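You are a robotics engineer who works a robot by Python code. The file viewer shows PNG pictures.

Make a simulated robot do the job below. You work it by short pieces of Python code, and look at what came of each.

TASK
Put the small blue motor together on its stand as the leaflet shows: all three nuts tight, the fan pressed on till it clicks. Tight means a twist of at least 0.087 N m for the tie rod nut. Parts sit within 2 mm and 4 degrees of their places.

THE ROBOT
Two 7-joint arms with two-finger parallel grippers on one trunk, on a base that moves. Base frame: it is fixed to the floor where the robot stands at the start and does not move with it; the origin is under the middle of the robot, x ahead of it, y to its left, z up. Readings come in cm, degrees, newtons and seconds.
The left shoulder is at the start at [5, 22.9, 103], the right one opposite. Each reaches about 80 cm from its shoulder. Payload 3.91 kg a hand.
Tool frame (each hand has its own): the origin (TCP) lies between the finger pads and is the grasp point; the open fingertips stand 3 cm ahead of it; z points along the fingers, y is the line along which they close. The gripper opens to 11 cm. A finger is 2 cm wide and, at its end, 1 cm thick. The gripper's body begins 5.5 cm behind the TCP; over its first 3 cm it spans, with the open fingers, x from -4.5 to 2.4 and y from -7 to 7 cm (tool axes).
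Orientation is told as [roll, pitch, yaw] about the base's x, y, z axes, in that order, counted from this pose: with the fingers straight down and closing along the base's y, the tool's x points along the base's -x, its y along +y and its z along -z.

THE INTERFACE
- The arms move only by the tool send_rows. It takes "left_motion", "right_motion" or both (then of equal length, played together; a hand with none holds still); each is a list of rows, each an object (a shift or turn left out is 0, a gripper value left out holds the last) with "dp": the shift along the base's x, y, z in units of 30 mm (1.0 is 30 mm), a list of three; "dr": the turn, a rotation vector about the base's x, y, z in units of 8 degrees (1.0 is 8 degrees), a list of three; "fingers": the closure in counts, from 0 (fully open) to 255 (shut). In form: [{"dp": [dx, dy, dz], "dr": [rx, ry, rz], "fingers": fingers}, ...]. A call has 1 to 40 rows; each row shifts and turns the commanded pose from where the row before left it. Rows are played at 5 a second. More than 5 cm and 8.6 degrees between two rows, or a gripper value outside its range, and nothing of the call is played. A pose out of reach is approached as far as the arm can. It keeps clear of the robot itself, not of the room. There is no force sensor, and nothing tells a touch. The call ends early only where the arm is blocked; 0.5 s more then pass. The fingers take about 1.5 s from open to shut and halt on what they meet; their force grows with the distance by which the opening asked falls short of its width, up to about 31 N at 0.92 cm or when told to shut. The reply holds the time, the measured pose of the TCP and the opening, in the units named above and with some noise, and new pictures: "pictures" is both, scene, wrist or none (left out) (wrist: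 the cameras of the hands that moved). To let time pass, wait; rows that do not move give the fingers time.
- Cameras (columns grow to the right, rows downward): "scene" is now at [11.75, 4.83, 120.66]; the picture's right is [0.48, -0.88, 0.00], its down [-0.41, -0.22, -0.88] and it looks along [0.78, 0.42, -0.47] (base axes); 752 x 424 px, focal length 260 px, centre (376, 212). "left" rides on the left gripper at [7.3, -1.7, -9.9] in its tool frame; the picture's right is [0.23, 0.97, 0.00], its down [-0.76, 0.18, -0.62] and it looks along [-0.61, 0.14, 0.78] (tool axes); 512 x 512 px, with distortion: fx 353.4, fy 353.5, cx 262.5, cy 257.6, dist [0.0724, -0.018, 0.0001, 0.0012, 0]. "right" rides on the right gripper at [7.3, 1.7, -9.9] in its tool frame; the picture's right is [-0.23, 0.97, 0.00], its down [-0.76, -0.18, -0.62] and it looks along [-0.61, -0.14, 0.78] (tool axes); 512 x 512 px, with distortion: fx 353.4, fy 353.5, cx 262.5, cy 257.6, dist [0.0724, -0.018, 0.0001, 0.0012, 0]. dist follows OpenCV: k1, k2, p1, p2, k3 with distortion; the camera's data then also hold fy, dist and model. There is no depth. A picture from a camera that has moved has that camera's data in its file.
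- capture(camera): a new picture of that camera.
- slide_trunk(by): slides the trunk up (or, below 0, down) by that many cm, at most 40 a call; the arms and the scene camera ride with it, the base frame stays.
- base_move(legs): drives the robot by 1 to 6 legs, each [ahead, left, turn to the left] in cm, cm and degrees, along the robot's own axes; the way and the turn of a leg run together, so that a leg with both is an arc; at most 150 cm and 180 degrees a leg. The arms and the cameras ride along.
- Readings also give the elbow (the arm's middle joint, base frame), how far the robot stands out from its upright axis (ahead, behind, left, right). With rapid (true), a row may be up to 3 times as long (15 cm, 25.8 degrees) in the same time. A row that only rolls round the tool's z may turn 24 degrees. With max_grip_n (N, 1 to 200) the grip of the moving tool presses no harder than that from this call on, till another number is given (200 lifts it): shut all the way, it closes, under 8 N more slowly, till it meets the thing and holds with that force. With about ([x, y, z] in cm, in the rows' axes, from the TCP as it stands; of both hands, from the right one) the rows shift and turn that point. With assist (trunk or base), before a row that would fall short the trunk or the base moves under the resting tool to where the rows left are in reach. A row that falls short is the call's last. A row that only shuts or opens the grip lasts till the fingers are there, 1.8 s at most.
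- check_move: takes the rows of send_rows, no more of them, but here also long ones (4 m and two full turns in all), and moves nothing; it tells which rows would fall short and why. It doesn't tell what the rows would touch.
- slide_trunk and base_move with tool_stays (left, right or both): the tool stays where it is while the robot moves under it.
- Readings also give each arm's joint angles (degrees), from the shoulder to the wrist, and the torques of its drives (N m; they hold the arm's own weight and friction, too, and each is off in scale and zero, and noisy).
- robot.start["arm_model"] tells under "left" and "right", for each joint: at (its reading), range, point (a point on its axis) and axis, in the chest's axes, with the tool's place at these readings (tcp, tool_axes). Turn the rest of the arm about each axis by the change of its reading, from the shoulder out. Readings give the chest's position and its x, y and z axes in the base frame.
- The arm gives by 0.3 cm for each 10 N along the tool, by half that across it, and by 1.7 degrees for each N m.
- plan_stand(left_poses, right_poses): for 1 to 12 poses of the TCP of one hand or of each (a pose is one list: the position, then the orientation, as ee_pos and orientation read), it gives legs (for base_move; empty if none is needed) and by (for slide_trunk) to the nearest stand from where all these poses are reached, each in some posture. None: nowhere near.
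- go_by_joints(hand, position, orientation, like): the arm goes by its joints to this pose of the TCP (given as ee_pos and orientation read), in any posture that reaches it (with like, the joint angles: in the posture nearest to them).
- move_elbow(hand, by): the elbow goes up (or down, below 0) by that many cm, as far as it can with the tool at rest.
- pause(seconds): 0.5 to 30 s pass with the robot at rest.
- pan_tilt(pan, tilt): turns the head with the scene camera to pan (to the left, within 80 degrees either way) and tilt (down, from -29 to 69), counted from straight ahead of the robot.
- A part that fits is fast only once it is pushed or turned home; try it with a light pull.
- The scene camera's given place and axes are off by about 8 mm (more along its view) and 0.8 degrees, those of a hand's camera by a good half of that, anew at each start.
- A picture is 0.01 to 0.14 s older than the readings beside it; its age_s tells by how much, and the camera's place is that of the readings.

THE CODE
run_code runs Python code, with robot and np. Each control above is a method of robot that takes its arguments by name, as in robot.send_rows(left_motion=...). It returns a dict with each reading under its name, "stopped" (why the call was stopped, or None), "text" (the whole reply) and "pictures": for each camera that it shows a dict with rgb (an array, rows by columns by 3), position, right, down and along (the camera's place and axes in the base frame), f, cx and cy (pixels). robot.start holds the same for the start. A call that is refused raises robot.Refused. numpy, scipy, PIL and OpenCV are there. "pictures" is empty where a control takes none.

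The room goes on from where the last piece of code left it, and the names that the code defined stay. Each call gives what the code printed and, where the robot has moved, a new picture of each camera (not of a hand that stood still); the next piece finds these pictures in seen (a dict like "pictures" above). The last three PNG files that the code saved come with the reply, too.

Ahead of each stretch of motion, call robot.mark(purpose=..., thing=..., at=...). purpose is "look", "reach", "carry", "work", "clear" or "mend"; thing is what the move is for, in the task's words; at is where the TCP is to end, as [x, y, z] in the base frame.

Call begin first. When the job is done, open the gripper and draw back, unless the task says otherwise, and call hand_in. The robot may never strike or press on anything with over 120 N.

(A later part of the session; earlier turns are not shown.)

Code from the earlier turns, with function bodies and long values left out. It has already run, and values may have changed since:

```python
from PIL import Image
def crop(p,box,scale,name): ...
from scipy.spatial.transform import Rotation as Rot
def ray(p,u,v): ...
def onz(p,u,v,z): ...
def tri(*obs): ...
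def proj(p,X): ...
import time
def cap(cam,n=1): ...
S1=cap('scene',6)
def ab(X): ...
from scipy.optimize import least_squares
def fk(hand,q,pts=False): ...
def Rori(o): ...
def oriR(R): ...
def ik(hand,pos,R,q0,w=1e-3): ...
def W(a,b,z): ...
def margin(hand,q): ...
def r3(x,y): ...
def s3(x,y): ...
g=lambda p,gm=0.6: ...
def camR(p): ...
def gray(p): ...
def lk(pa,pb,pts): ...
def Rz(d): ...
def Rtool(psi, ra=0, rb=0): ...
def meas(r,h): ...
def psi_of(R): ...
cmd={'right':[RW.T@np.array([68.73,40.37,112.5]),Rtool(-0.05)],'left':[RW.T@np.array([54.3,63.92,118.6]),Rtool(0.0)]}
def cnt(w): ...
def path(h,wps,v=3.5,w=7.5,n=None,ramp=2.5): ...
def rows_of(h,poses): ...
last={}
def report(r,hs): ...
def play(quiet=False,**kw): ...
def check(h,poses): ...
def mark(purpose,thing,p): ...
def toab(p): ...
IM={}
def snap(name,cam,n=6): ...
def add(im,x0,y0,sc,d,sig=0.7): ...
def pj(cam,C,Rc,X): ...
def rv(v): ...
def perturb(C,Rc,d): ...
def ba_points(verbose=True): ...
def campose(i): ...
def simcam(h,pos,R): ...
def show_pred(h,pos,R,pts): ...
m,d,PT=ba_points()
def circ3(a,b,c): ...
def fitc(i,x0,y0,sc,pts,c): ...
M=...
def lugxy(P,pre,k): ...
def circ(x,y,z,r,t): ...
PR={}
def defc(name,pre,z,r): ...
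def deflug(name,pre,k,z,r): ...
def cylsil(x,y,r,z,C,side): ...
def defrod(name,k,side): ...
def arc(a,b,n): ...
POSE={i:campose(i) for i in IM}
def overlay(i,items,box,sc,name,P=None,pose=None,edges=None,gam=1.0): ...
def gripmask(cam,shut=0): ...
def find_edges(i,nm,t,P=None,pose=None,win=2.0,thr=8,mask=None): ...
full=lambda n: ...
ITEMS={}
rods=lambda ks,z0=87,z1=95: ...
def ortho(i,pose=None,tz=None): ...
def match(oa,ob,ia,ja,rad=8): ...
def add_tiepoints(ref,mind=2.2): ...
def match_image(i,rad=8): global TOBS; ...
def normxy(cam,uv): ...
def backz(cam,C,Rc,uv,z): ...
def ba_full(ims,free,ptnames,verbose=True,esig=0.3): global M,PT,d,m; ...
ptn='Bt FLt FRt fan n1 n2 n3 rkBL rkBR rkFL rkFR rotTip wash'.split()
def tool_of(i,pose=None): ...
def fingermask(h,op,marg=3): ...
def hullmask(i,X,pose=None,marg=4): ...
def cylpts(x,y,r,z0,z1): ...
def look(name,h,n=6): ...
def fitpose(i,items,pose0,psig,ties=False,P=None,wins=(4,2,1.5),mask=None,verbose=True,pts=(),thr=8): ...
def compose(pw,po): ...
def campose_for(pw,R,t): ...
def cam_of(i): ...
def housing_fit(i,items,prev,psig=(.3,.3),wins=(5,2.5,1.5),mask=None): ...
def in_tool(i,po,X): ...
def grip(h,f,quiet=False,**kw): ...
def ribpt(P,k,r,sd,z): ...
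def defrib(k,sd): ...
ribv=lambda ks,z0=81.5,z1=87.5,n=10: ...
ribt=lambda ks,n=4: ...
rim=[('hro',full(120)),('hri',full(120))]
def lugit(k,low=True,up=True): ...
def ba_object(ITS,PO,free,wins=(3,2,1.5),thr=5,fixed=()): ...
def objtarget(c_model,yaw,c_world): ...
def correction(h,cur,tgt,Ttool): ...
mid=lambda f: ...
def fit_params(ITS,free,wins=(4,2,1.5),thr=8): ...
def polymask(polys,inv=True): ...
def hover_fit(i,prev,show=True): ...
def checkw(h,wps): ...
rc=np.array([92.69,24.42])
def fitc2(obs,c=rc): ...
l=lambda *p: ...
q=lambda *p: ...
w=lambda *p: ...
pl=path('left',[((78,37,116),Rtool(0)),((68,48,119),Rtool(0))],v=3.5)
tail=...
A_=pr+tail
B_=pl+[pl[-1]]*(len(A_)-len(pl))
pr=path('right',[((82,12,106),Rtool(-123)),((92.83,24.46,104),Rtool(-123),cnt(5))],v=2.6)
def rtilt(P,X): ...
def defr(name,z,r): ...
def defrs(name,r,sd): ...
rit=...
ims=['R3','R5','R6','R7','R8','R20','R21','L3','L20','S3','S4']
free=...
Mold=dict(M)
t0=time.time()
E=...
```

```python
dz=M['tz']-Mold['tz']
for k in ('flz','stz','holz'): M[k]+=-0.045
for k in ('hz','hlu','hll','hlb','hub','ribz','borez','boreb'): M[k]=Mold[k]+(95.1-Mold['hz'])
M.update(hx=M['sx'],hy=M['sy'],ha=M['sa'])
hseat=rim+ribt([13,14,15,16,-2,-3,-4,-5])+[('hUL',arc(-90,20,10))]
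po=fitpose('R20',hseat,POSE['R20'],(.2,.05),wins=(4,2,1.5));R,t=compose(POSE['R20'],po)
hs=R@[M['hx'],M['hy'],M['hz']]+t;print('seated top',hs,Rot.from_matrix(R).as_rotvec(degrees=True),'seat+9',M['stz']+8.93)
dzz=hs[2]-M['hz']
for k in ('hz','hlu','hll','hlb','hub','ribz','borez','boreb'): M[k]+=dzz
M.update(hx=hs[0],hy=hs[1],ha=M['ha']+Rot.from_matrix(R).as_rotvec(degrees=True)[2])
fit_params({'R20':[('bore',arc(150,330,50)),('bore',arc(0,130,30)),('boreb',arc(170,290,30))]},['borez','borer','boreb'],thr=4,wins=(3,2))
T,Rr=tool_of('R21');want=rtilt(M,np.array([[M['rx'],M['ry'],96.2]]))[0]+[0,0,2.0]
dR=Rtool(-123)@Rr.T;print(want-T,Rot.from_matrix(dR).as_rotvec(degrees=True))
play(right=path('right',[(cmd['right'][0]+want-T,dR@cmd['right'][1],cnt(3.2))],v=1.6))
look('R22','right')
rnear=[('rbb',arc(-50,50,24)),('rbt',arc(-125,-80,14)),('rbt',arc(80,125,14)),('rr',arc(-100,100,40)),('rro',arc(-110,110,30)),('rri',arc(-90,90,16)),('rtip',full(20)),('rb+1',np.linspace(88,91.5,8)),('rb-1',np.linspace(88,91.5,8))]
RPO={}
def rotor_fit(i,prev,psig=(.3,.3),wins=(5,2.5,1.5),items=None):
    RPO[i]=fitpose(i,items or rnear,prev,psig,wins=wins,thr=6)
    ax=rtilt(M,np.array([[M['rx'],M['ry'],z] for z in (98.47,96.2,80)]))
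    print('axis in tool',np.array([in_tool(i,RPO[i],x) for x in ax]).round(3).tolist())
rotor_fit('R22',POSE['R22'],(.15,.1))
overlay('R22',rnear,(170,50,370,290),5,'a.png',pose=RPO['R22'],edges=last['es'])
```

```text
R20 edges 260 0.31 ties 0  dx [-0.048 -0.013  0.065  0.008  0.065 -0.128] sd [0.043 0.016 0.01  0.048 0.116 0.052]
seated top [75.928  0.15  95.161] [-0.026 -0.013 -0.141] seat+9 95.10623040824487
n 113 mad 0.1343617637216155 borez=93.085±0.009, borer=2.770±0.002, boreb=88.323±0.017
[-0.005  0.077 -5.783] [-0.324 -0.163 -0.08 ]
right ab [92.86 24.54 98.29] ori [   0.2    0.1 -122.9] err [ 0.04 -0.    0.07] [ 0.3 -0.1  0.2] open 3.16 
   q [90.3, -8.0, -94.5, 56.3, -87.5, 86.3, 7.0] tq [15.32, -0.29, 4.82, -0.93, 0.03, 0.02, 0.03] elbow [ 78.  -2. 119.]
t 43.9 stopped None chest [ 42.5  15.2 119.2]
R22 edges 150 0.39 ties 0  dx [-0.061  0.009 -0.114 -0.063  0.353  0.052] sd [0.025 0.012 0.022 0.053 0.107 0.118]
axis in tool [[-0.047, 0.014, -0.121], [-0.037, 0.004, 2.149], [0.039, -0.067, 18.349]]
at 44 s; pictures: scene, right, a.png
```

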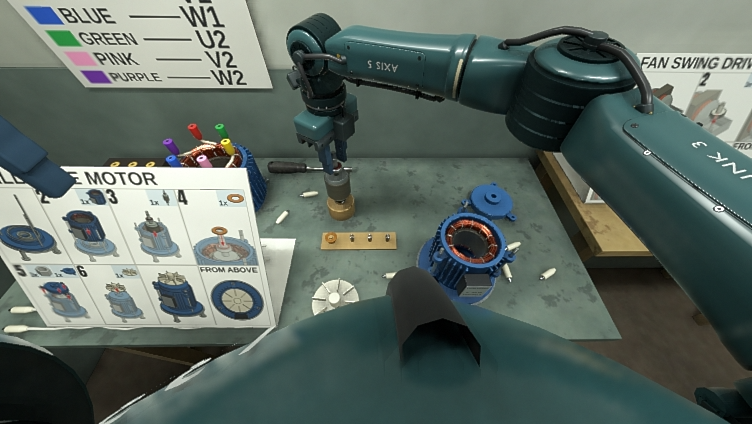

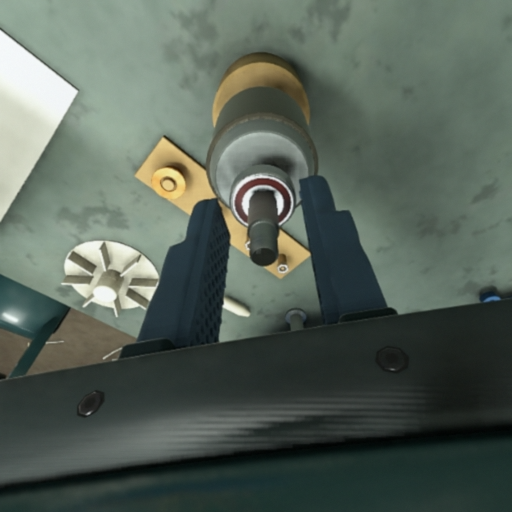

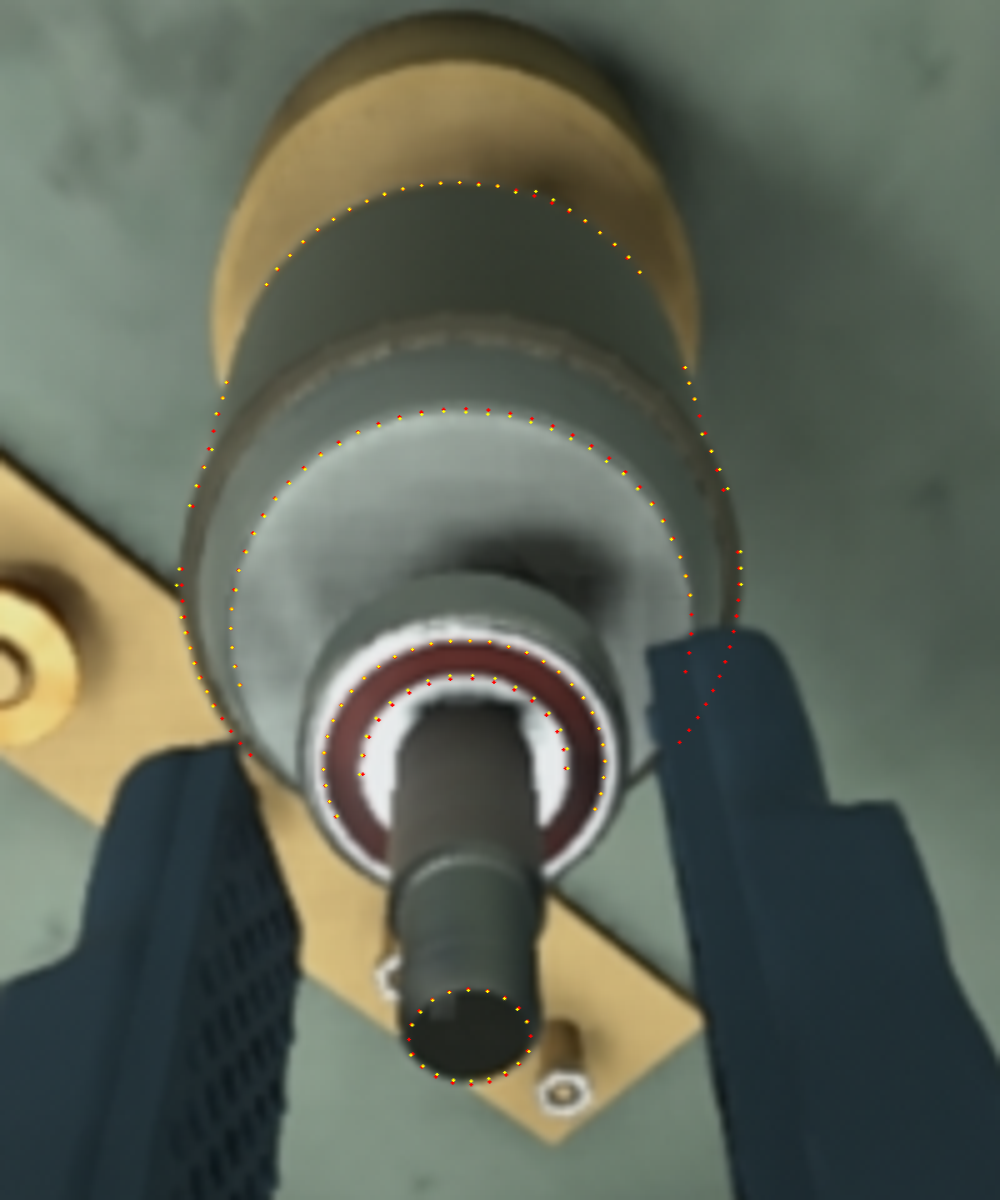

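```python
grip('right',255,quiet=True)
print(last['r']['right_opening'])
mark('carry','rotor',(75.9,0.17,99.8))
play(right=path('right',[(cmd['right'][0]+[0,0,7],cmd['right'][1])],v=1.5))
look('R23','right');look('S23','scene')
POSE['R22']=fitpose('R22',[('bk',arc(-70,70,20))],campose('R22'),(.08,.07),ties=True,wins=(2,2))
fit_params({'R21':rit,'R22':rnear,'L20':rit,'R3':rit},'rx ry rtx rty rb rzt rzb rr rrz rro rri rbz rtr rtz'.split(),wins=(2,1.5),thr=6)
rotor_fit('R22',POSE['R22'],(.3,.5))
rotor_fit('R23',RPO['R22'],(.3,1))
R,t=compose(POSE['R23'],RPO['R23']);print(rtilt(M,np.array([[M['rx'],M['ry'],z] for z in (98.47,80)]))@R.T+t)
overlay('R23',rnear,(170,50,370,290),5,'a.png',pose=RPO['R23'],edges=last['es'])
crop(IM['S23'],(300,110,380,230),8,'b.png')
```

```text
1.17
right ab [ 92.77  24.52 105.2 ] ori [   0.1    0.  -123. ] err [-0.06 -0.01 -0.02] [0.3 0.1 0.1] open 1.17 
   q [96.9, -8.5, -90.4, 54.8, -83.8, 92.8, 6.2] tq [17.87, 0.51, 5.95, -1.08, 0.03, 0.13, 0.1] elbow [ 78.  -1. 123.]
t 46.3 stopped None chest [ 42.5  15.2 119.2]
R22 edges 20 0.07 ties 15 0.28 dx [ 0.027 -0.024  0.022  0.035  0.11  -0.004] sd [0.026 0.031 0.017 0.056 0.05  0.034]
n 652 mad 0.22061373931318198 rx=92.893±0.002, ry=24.464±0.002, rtx=-0.149±0.029, rty=-0.134±0.029, rb=2.696±0.003, rzt=91.689±0.017, rzb=87.080±0.016, rr=2.143±0.003, rrz=92.446±0.012, rro=1.165±0.002, rri=0.860±0.004, rbz=94.820±0.008, rtr=0.394±0.003, rtz=98.394±0.007
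R22 edges 151 0.18 ties 0  dx [-0.014 -0.013 -0.032 -0.084  0.028  0.027] sd [0.063 0.011 0.018 0.051 0.304 0.386]
axis in tool [[-0.012, 0.023, -0.233], [-0.004, 0.012, 2.037], [0.053, -0.061, 18.237]]
R23 edges 125 0.19 ties 0  dx [ 0.116 -0.079 -0.008 -0.199 -0.191 -0.373] sd [0.128 0.012 0.017 0.051 0.611 0.775]
axis in tool [[-0.028, -0.061, -0.249], [-0.016, -0.055, 2.021], [0.071, -0.01, 18.221]]
[[ 92.86   24.433 105.485]
 [ 92.977  24.483  87.015]]
at 46 s; pictures: scene, right, a.png, b.png
```

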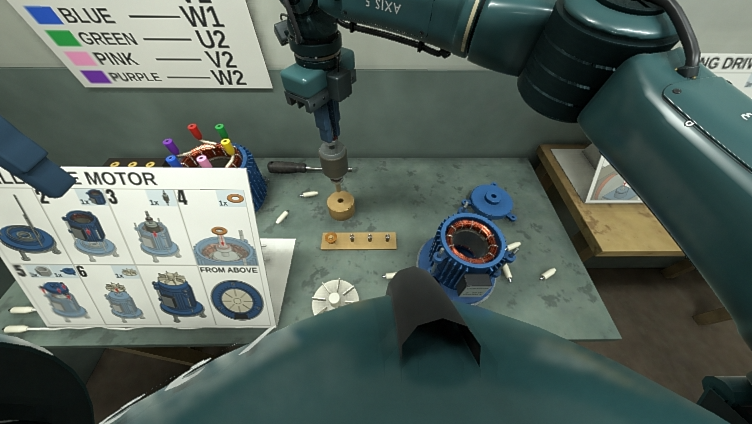

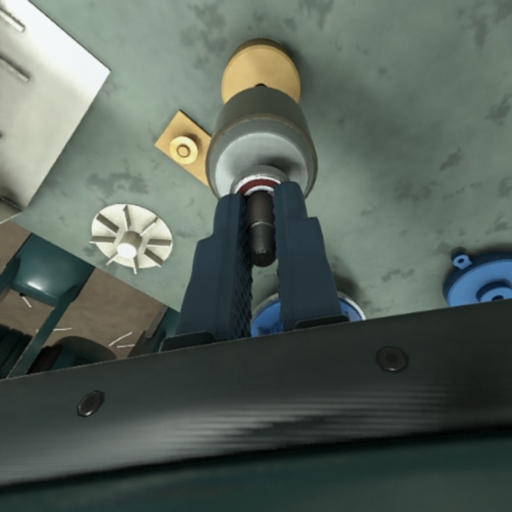

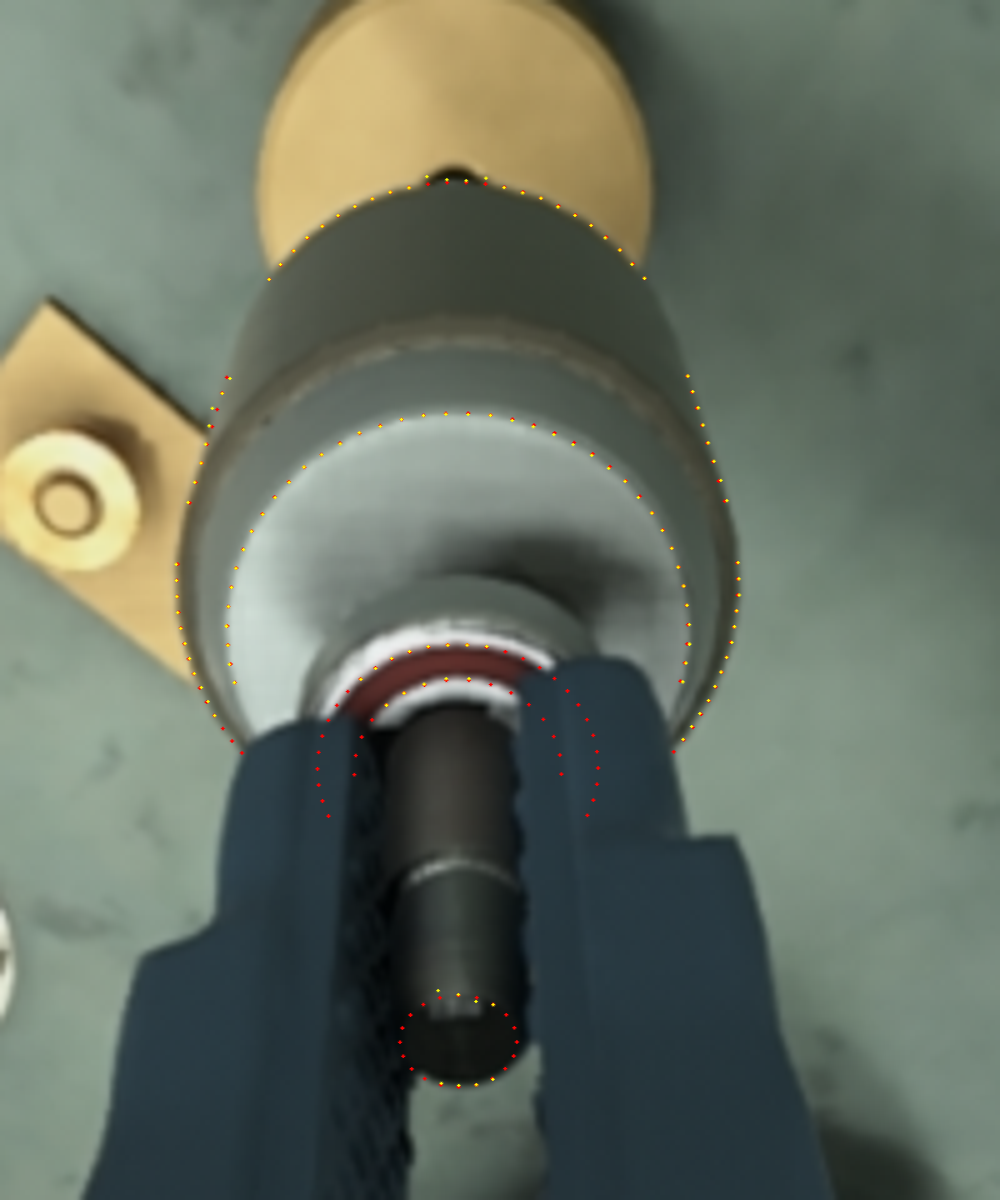

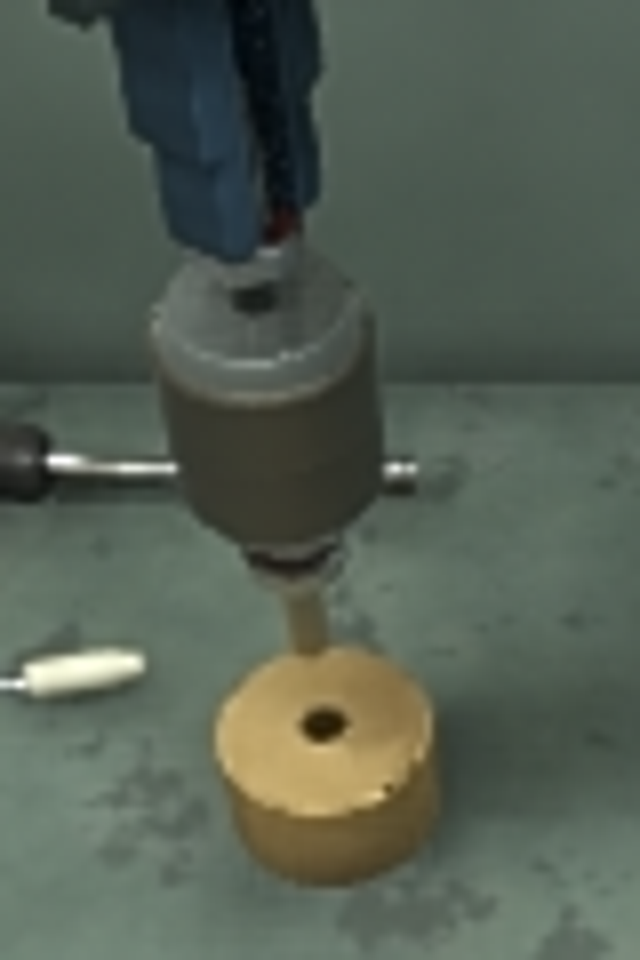

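```python
C,Rc=POSE['S23'];D=(normxy('scene',[(300+309/8,110+650/8)])@Rc.T)[0];tt=(np.array([92.98,24.48])-C[:2])@D[:2]/(D[:2]@D[:2]);print('lower end',C+tt*D)
T,Rr=tool_of('R23');off=cmd['right'][0]-T;print(off)
Rq=cmd['right'][1]
c0=np.array([M['hx'],M['hy'],0])+off*[1,1,0]+[0.0,0.0,0]
pth=path('right',[((89,19,112),Rq),((83.5,11,115.6),Rq),(c0+[0.8,1.2,115.6],Rq),(c0+[0,0,113.5],Rq),(c0+[0,0,106.3],Rq)],v=2.2,ramp=3)
check('right',pth)
play(right=pth)
look('R24','right')
crop(IM['R24'],(110,0,420,300),4,'a.png')
```

```text
lower end [92.958 24.585 86.941]
[-0.101  0.112 -0.019]
every row is in reach
right ab [ 75.74  -0.   106.35] ori [   0.1    0.  -123. ] err [-0.09 -0.26  0.05] [0.3 0.1 0.1] open 1.17 
   q [100.4, 47.0, -87.8, 128.3, -78.5, 93.3, 24.6] tq [12.39, -1.28, 6.34, -1.54, 0.08, 0.15, 0.04] elbow [ 70. -29. 123.]
t 51.0 stopped None chest [ 42.4  15.  119.1]
at 51 s; pictures: scene, right, a.png
```

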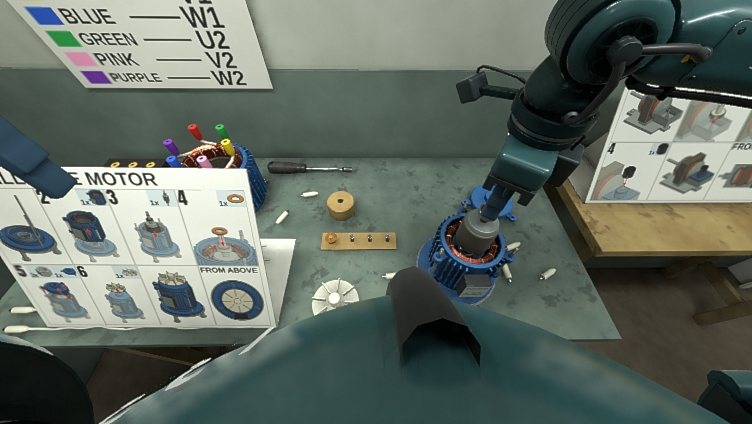

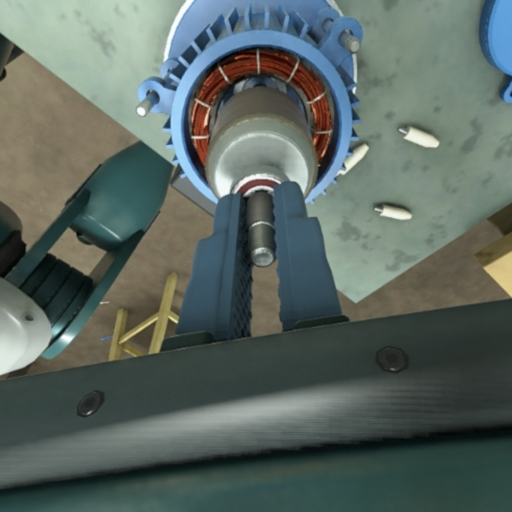

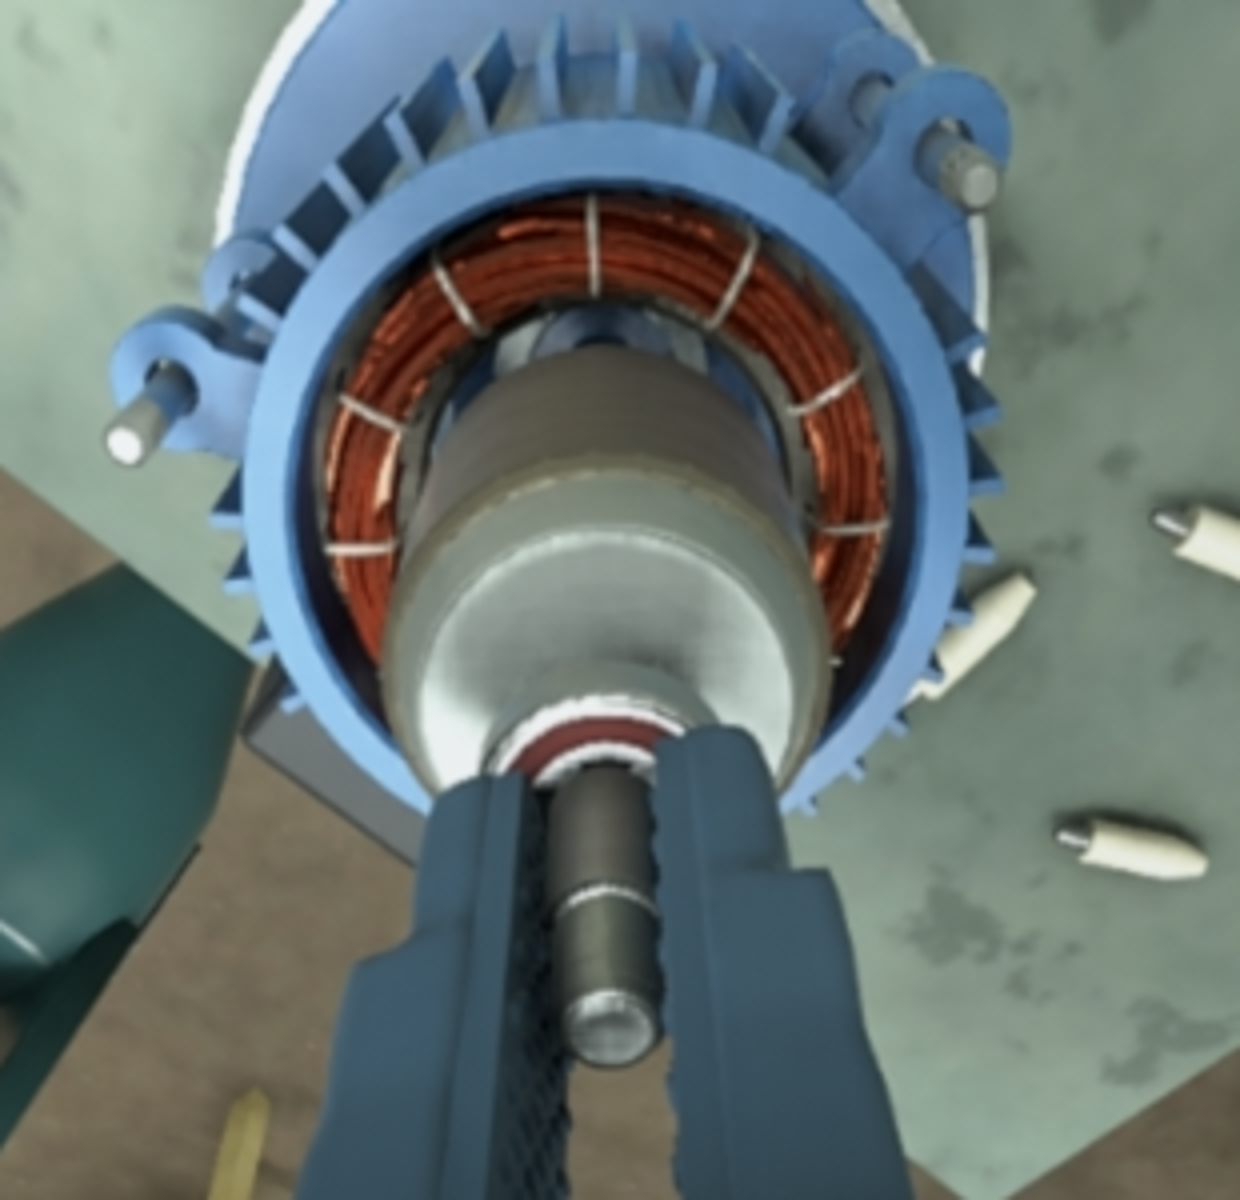

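```python
hview=[('hro',arc(-60,170,90)),('hri',arc(-50,160,80)),('hUL',arc(-100,40,12)),('hUB',arc(-40,100,12)),('edge',np.linspace(-25,12,50))]+ribt([2,3,4,5,6,7,8,9,10,13,14,15,-2,-3,-4])
def rotor_over(i,prev,show=True):
    mk=IM[i]['mask']|hullmask(i,cylpts(M['rx'],M['ry'],2.7,87,95),pose=prev,marg=3)
    POSE[i]=fitpose(i,hview,campose(i),(.12,.08),wins=(4,2,1.5),mask=mk);es=last['es']
    rotor_fit(i,prev,(.1,.25),wins=(2.5,1.5),items=[x for x in rnear if x[0]!='rtip']+[('rtip',arc(130,230,10))]);es2=last['es']
    R,t=compose(POSE[i],RPO[i]);ax=rtilt(M,np.array([[M['rx'],M['ry'],z] for z in (98.39,87.08,79.9)]))@R.T+t
    print('tip, body bottom, end minus axis\n',ax-[M['hx'],M['hy'],0])
    if show: overlay(i,hview,(110,0,420,300),4,'a.png',edges=es+es2)
    return ax
ax=rotor_over('R24',RPO['R23'])
```

```text
R24 edges 325 0.26 ties 0  dx [ 0.117 -0.041 -0.034  0.027  0.054 -0.05 ] sd [0.021 0.022 0.011 0.059 0.05  0.029]
R24 edges 123 0.45 ties 0  dx [-0.029 -0.012  0.05   0.011  0.082  0.097] sd [0.039 0.014 0.022 0.061 0.168 0.212]
axis in tool [[-0.012, -0.045, -0.298], [0.001, -0.044, 1.972], [0.093, -0.034, 18.172]]
tip, body bottom, end minus axis
 [[ -0.048   0.006 106.522]
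 [  0.022   0.044  95.212]
 [  0.067   0.068  88.032]]
at 51 s; pictures: a.png
```

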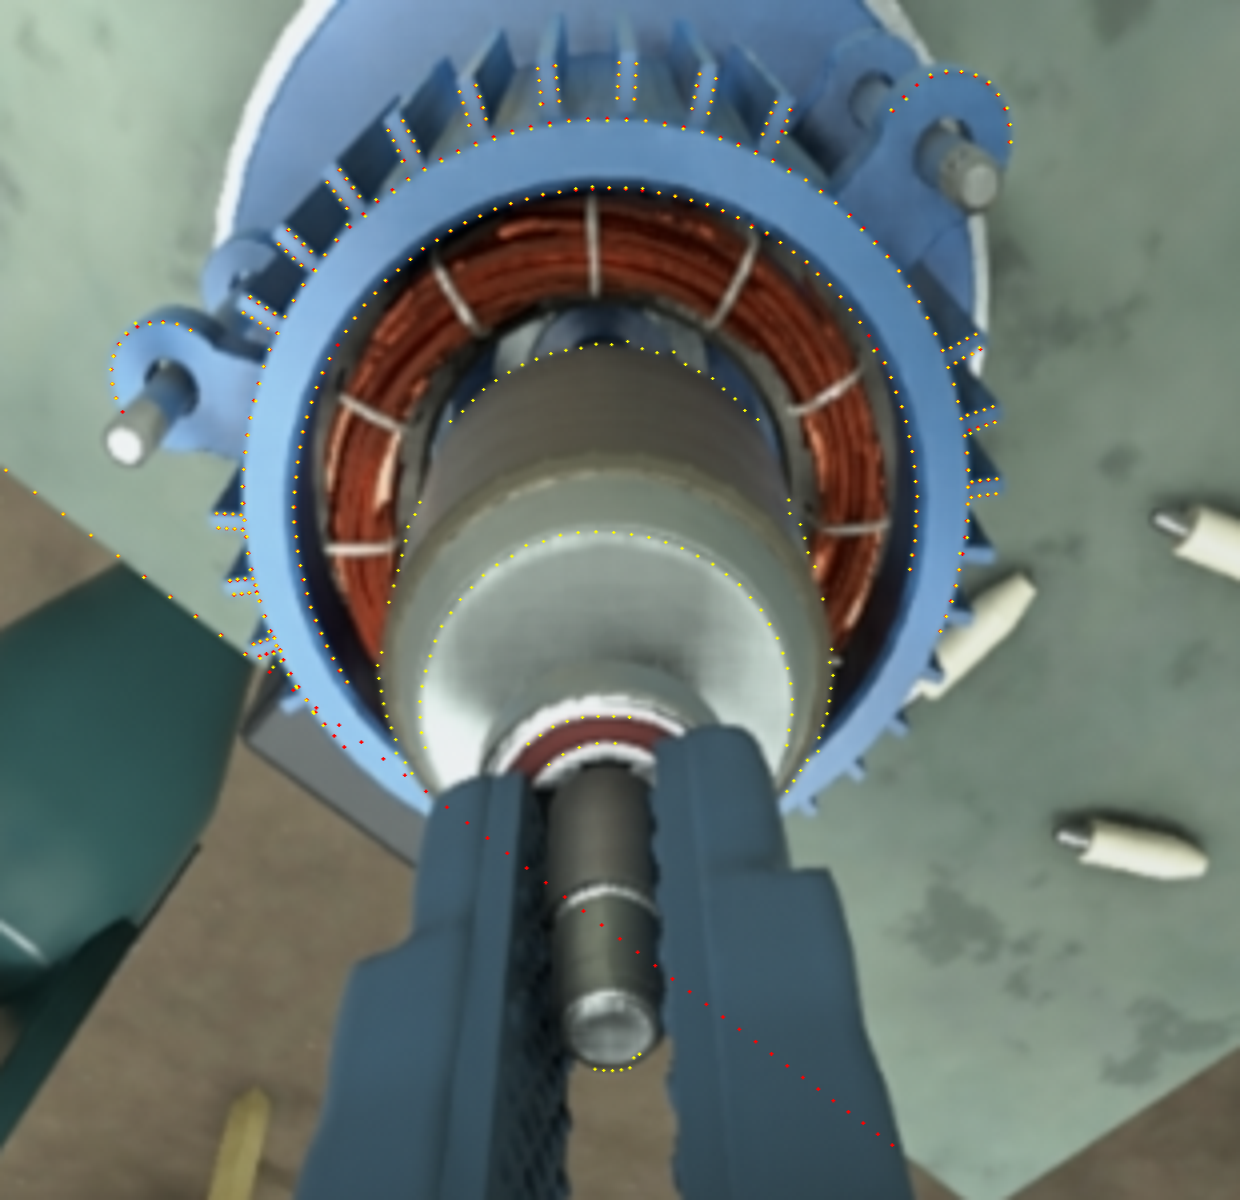

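```python
def axis_correction(i,ax,dz,gain=1.0,ctr=None):
    ctr=ctr if ctr is not None else np.array([M['hx'],M['hy']])
    u=ax[0]-ax[2];u/=np.linalg.norm(u);w=np.cross(u,[0,0,1.])*gain;dR=Rot.from_rotvec(w).as_matrix()
    T=tool_of(i)[0];Tn=dR@(T-ax[1])+np.r_[ax[1][:2]+(ctr-ax[1][:2]),ax[1][2]+dz]
    return cmd['right'][0]+Tn-T,dR@cmd['right'][1]
p1,R1=axis_correction('R24',ax,-1.8,0.8);print(p1-cmd['right'][0])
play(right=path('right',[(p1,R1)],v=0.8))
look('R25','right');ax=rotor_over('R25',RPO['R24'],show=False)
```

```text
[ 0.033 -0.015 -1.8  ]
right ab [ 75.82   0.19 104.69] ori [  -0.1   -0.2 -122.9] err [-0.03 -0.05  0.19] [0.4 0.1 0.2] open 1.17 
   q [100.4, 46.9, -90.7, 128.5, -79.8, 91.2, 24.4] tq [11.78, -1.47, 6.11, -1.31, 0.04, 0.03, 0.05] elbow [ 69. -29. 123.]
t 52.3 stopped None chest [ 42.4  15.  118.8]
R25 edges 233 0.84 ties 0  dx [ 0.033  0.012  0.059  0.423 -0.     0.004] sd [0.025 0.031 0.014 0.089 0.063 0.051]
R25 edges 122 0.45 ties 0  dx [-0.019  0.024  0.032  0.115  0.032  0.046] sd [0.037 0.015 0.019 0.062 0.159 0.2  ]
axis in tool [[0.004, -0.028, -0.323], [0.013, -0.03, 1.947], [0.077, -0.042, 18.147]]
tip, body bottom, end minus axis
 [[ -0.112  -0.065 104.818]
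 [ -0.112   0.013  93.508]
 [ -0.112   0.063  86.328]]
at 52 s; pictures: scene, right
```

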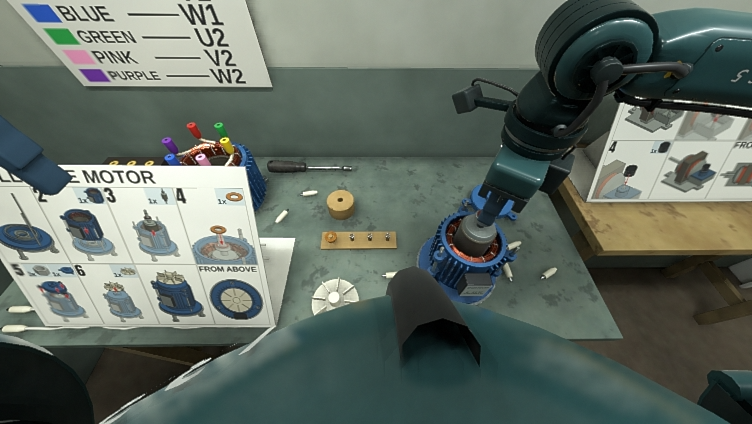

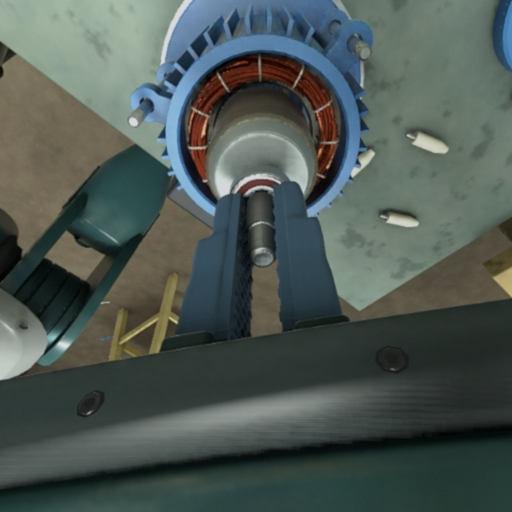

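```python
i='R25';mk=IM[i]['mask']|hullmask(i,cylpts(M['rx'],M['ry'],2.7,87,95),pose=RPO[i],marg=3)
POSE[i]=fitpose(i,hview,campose(i),(.2,.1),wins=(7,5,3,2,1.5),mask=mk)
overlay(i,hview,(110,0,420,300),4,'a.png',edges=last['es'])
R,t=compose(POSE[i],RPO[i]);ax=rtilt(M,np.array([[M['rx'],M['ry'],z] for z in (98.39,87.08,79.9)]))@R.T+t;print(ax-[M['hx'],M['hy'],0])
```

```text
R25 edges 326 0.26 ties 0  dx [-0.004 -0.192 -0.041  0.063  0.071  0.002] sd [0.021 0.023 0.01  0.068 0.054 0.03 ]
[[ -0.009   0.063 104.816]
 [ -0.053   0.085  93.506]
 [ -0.081   0.098  86.326]]
at 52 s; pictures: a.png
```

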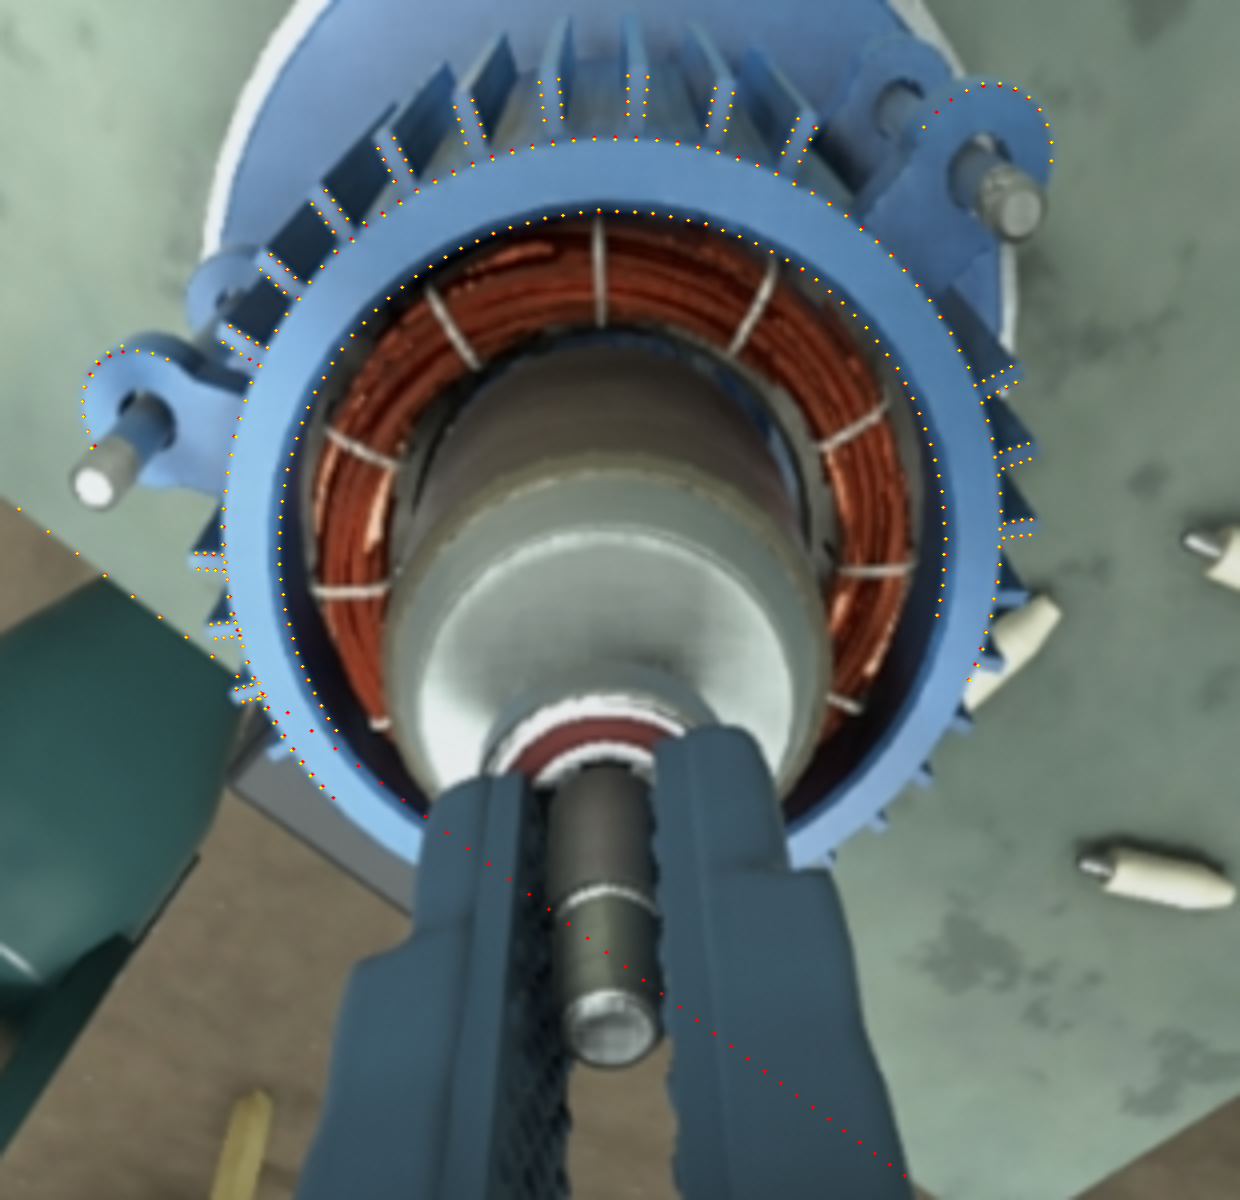

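```python
def rotor_over(i,prev,show=True):
    mk=IM[i]['mask']|hullmask(i,cylpts(M['rx'],M['ry'],2.7,87,95),pose=prev,marg=3)
    POSE[i]=fitpose(i,hview,campose(i),(.2,.1),wins=(8,5,3,2,1.5),mask=mk);es=last['es']
    rotor_fit(i,prev,(.1,.25),wins=(3,2,1.5),items=[x for x in rnear if x[0] not in('rtip','rbb')]+[('rtip',arc(130,230,10))]);es2=last['es']
    R,t=compose(POSE[i],RPO[i]);ax=rtilt(M,np.array([[M['rx'],M['ry'],z] for z in (98.39,87.08,79.9)]))@R.T+t
    print('tip, body bottom, end minus axis\n',ax-[M['hx'],M['hy'],0])
    if show: overlay(i,hview,(90,0,440,320),3.5,'a.png',edges=es+es2)
    return ax
p,Rq=cmd['right'];dv=np.array([0.045,-0.06,0])
play(right=[(p+dv+[0,0,-z],Rq,None) for z in (0.05,0.2,0.45,0.75,1.1,1.45,1.8,2.05)])
look('R26','right');ax=rotor_over('R26',RPO['R25'],show=False)
```

```text
right ab [ 75.95   0.21 102.75] ori [  -0.1   -0.2 -122.9] err [0.05 0.02 0.3 ] [0.4 0.1 0.2] open 1.17 
   q [97.9, 47.1, -92.3, 128.9, -83.3, 89.5, 24.5] tq [11.81, -0.27, 6.36, -1.17, 0.07, 0.16, 0.0] elbow [ 70. -29. 122.]
t 54.4 stopped None chest [ 42.4  15.1 118.8]
R26 edges 321 0.25 ties 0  dx [-0.082 -0.031 -0.008  0.068  0.1   -0.091] sd [0.017 0.02  0.008 0.066 0.05  0.028]
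R26 edges 99 0.38 ties 0  dx [ 0.08   0.04  -0.015  0.134 -0.201 -0.324] sd [0.066 0.026 0.021 0.107 0.304 0.426]
axis in tool [[0.014, -0.066, -0.304], [0.015, -0.055, 1.966], [0.019, 0.022, 18.166]]
tip, body bottom, end minus axis
 [[  0.028   0.086 102.772]
 [  0.007   0.02   91.462]
 [ -0.007  -0.022  84.282]]
at 54 s; pictures: scene, right
```

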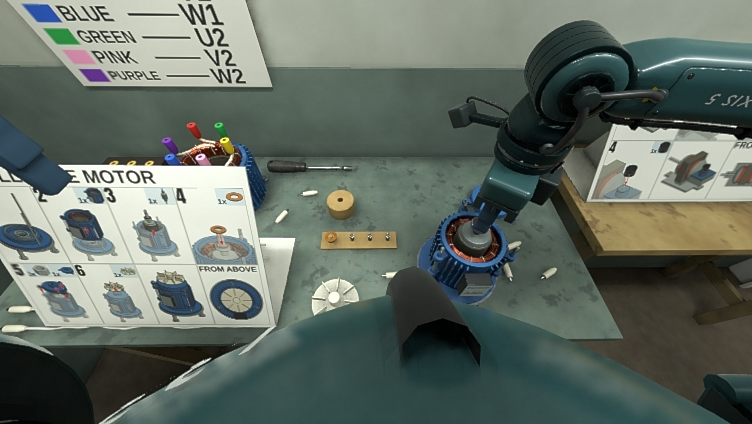

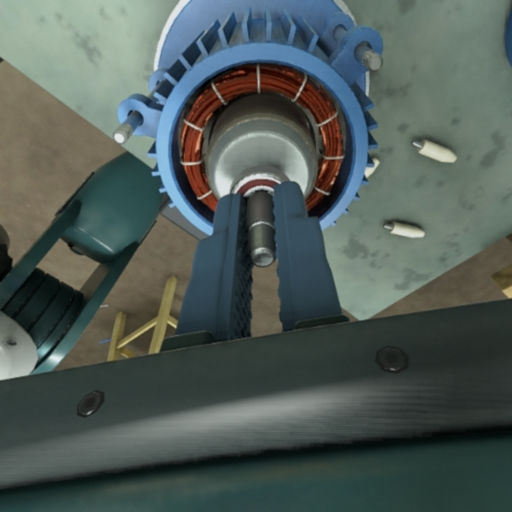

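```python
p,Rq=cmd['right'];dv=np.array([-0.01,-0.03,0])
play(right=[(p+dv+[0,0,-z],Rq,None) for z in (0.3,0.8,1.3,1.65,2.0,2.35,2.7,3.05,3.35,3.5)])
look('R27','right');ax=rotor_over('R27',RPO['R26'],show=True)
```

```text
right ab [75.81  0.11 99.63] ori [   0.    -0.2 -122.9] err [-0.08 -0.04  0.68] [ 0.3 -0.   0.2] open 1.17 
   q [94.2, 47.1, -94.8, 129.2, -88.6, 87.1, 24.7] tq [7.72, -1.28, 2.71, -0.69, -0.4, -0.12, 0.04] elbow [ 70. -29. 120.]
t 56.4 stopped None chest [ 42.4  15.  118.8]
R27 edges 321 0.25 ties 0  dx [-0.189  0.043 -0.098 -0.047  0.08  -0.075] sd [0.012 0.014 0.006 0.054 0.042 0.022]
R27 edges 94 0.5 ties 0  dx [ 0.029 -0.068 -0.034 -0.348 -0.073 -0.089] sd [0.043 0.039 0.03  0.153 0.175 0.22 ]
axis in tool [[-0.001, -0.084, -0.274], [0.012, -0.066, 1.996], [0.105, 0.065, 18.196]]
tip, body bottom, end minus axis
 [[-0.02   0.03  99.805]
 [ 0.046 -0.003 88.496]
 [ 0.088 -0.024 81.316]]
at 56 s; pictures: scene, right, a.png
```

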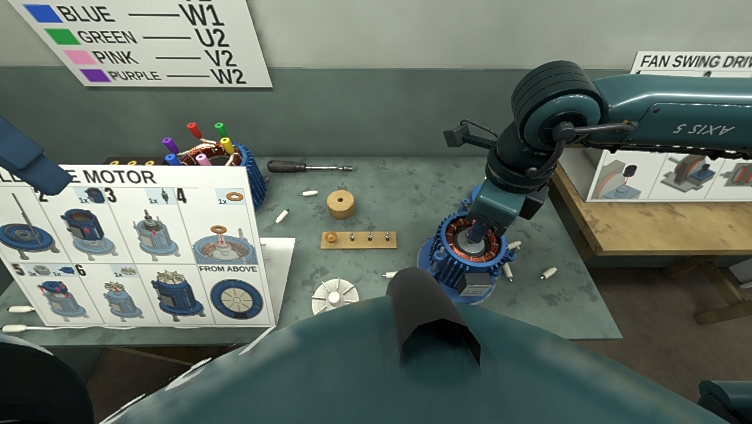

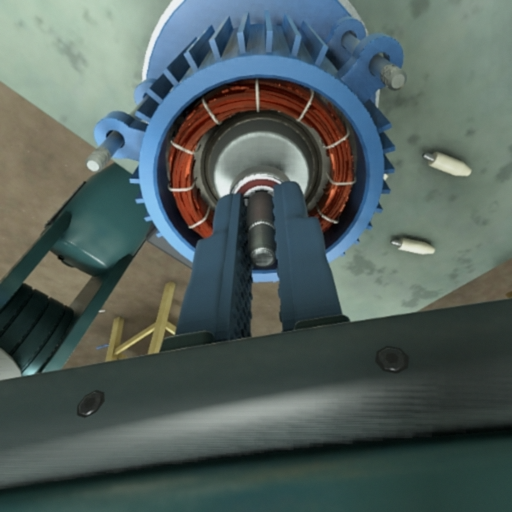

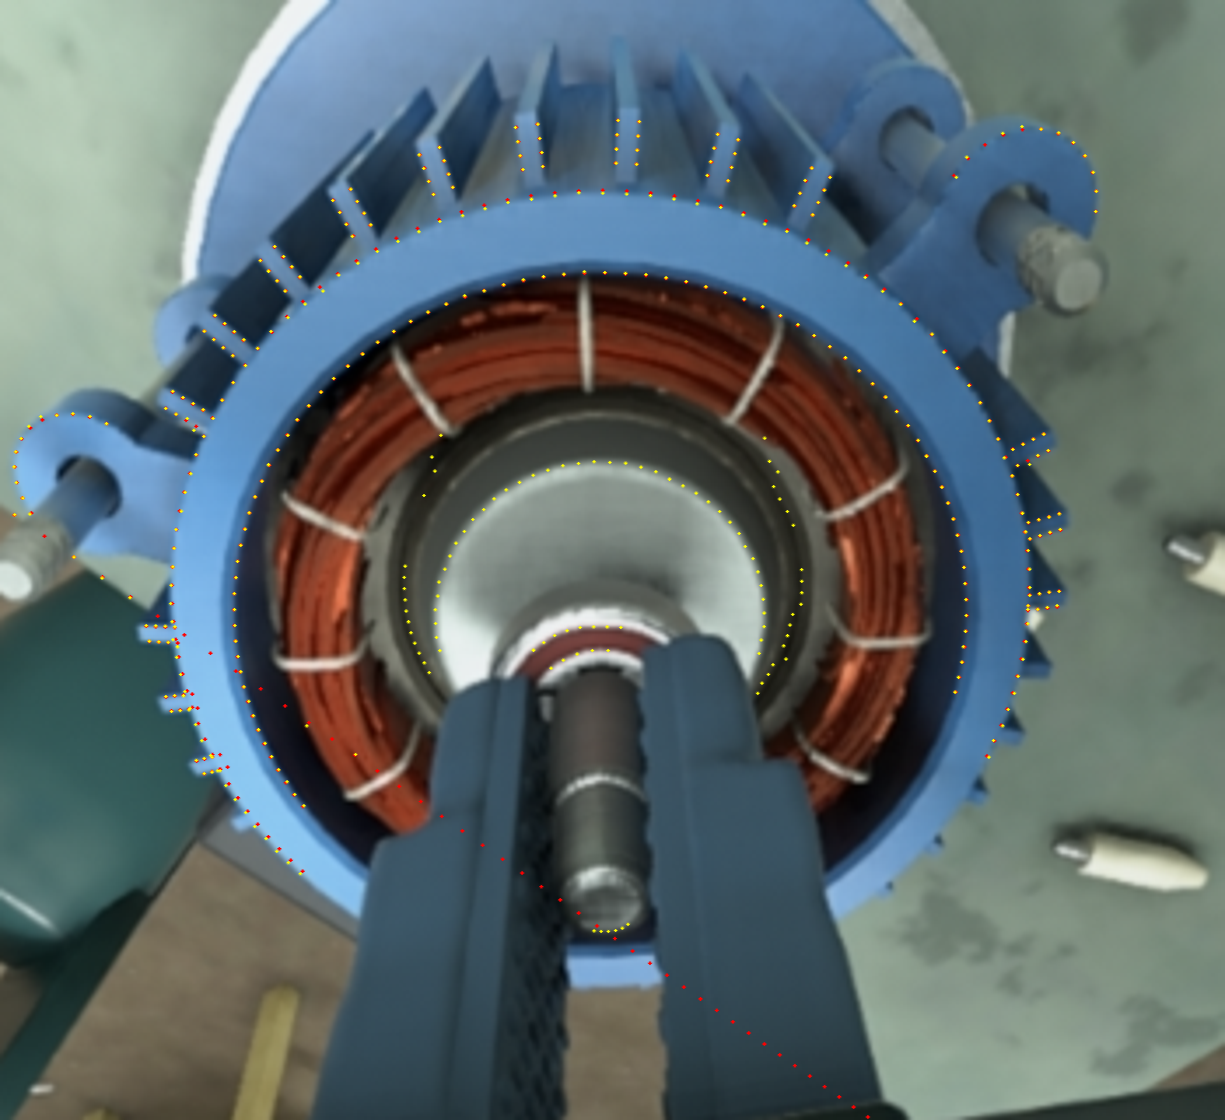

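```python
M.update(wx=83.86,wy=26.0,wz=81.9,wo=1.35,wi=0.65)
defc('wo','w','wz','wo');defc('wi','w','wz','wi')
POSE['R23']=fitpose('R23',[],campose('R23'),(.08,.07),ties=True,wins=(2,2))
wit=[('wo',full(30))]
Es=fit_params({i:wit for i in ('R21','R22','R23','L20','R3')},['wx','wy','wz','wo'],wins=(3,2,1.5))
tiles=[]
for i in ('R22','L20','R3','L3','S3'):
    u,v=pj(IM[i]['cam'],*POSE[i],np.array([M['wx'],M['wy'],81.5]))[0].round().astype(int)
    hw=26 if i!='S3' else 13
    tiles.append(np.array(Image.fromarray(IM[i]['rgb']).crop((u-hw,v-hw,u+hw,v+hw)).resize((416,416),Image.BICUBIC)))
tiles.append(np.array(Image.fromarray(S1['rgb']).crop((283,197,309,223)).resize((416,416),Image.BICUBIC)))
Image.fromarray(np.concatenate([np.concatenate(tiles[:3],1),np.concatenate(tiles[3:],1)],0)).save('a.png')
```

```text
R23 edges 0  ties 25 0.22 dx [-0.084 -0.055 -0.005 -0.009  0.095  0.096] sd [0.066 0.044 0.025 0.06  0.082 0.043]
n 150 mad 0.25435291373113944 wx=83.890±0.005, wy=25.998±0.004, wz=81.832±0.012, wo=1.314±0.003
at 56 s; pictures: a.png
```

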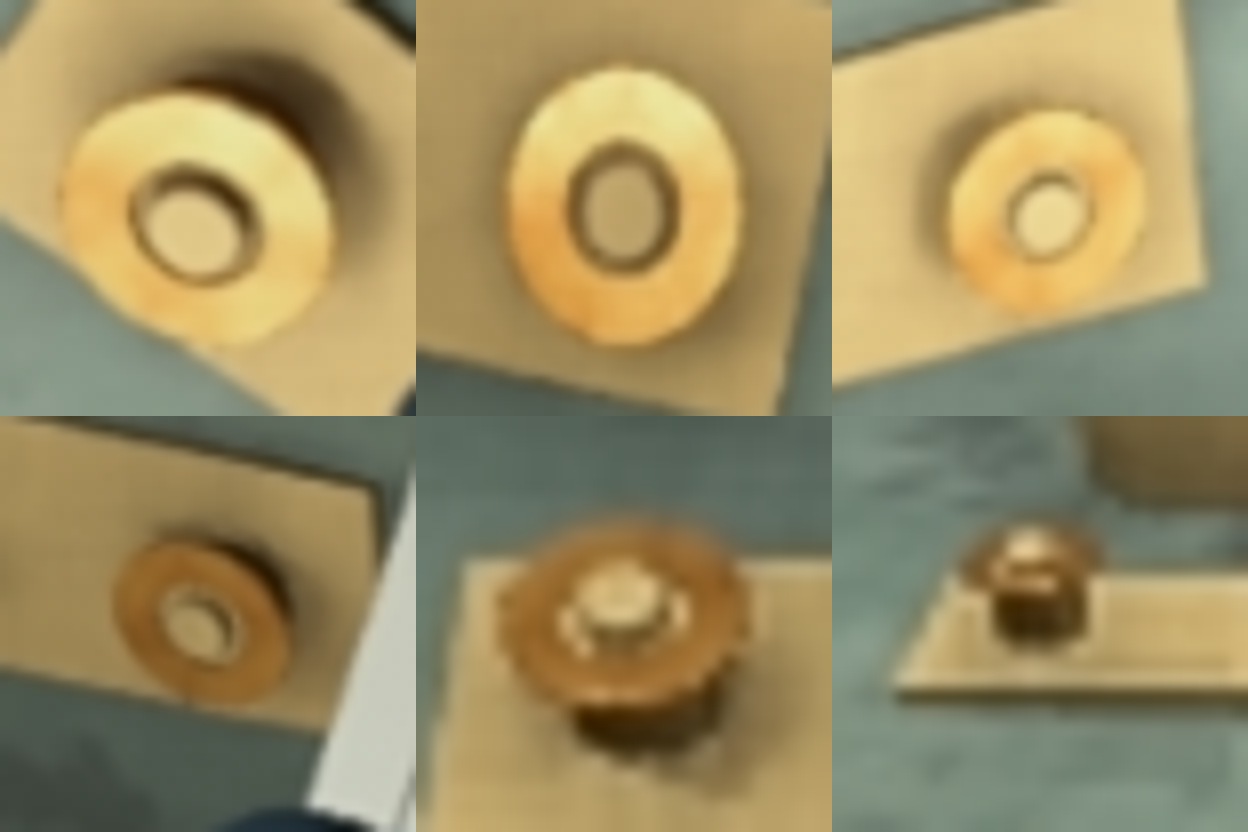

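```python
p,Rq=cmd['right']
mark('clear','rotor',(75.9,0.2,104.5))
pre=[(p+[0,0,0.3],Rq,None),(p+[0,0,0.55],Rq,cnt(2.2)),(p+[0,0,0.7],Rq,cnt(3.2)),(p+[0,0,1.8],Rq,cnt(4.2)),(p+[0,0,3.6],Rq,cnt(4.2)),(p+[0,0,5.4],Rq,cnt(4.2))]
play(right=pre,quiet=True)
look('R28','right')
mark('reach','washer',(83.9,26,84.4))
Rq=rv([-0.25,0,0])
play(right=path('right',[((79.5,11,102.5),Rq@Rtool(-130)),((83.3,24,92.5),Rq@Rtool(-139)),((83.85,26.05,88.5),Rq@Rtool(-140))],v=3))
look('R29','right')
POSE['R29']=fitpose('R29',[('wo',full(40)),('bk',full(60))],campose('R29'),(.12,.07),ties=True,wins=(6,3,2))
overlay('R29',[('wo',full(40)),('wi',full(20))],(180,90,350,260),6,'a.png',edges=last['es'][:1])
T,Rr=tool_of('R29');print(T,psi_of(Rr),in_tool('R29',POSE['R29'],[M['wx'],M['wy'],M['wz']]))
```

```text
right ab [83.73 26.11 88.71] ori [   0.2   -0.2 -139.7] err [-0.12  0.06  0.21] [-0.   0.   0.3] open 4.21 
   q [81.7, -6.2, -101.2, 74.0, -95.3, 78.2, 41.3] tq [13.39, -1.78, 5.61, -0.17, -0.05, 0.04, 0.04] elbow [ 77.  -2. 114.]
t 61.4 stopped None chest [ 42.3  15.2 118.9]
R29 edges 63 0.19 ties 5 0.38 dx [ 0.062 -0.017 -0.013  0.011  0.001  0.189] sd [0.021 0.02  0.012 0.059 0.059 0.055]
[83.958 25.998 88.575] [   0.375   -0.201 -139.79 ] [-0.028 -0.088  6.742]
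at 61 s; pictures: scene, right, a.png
```

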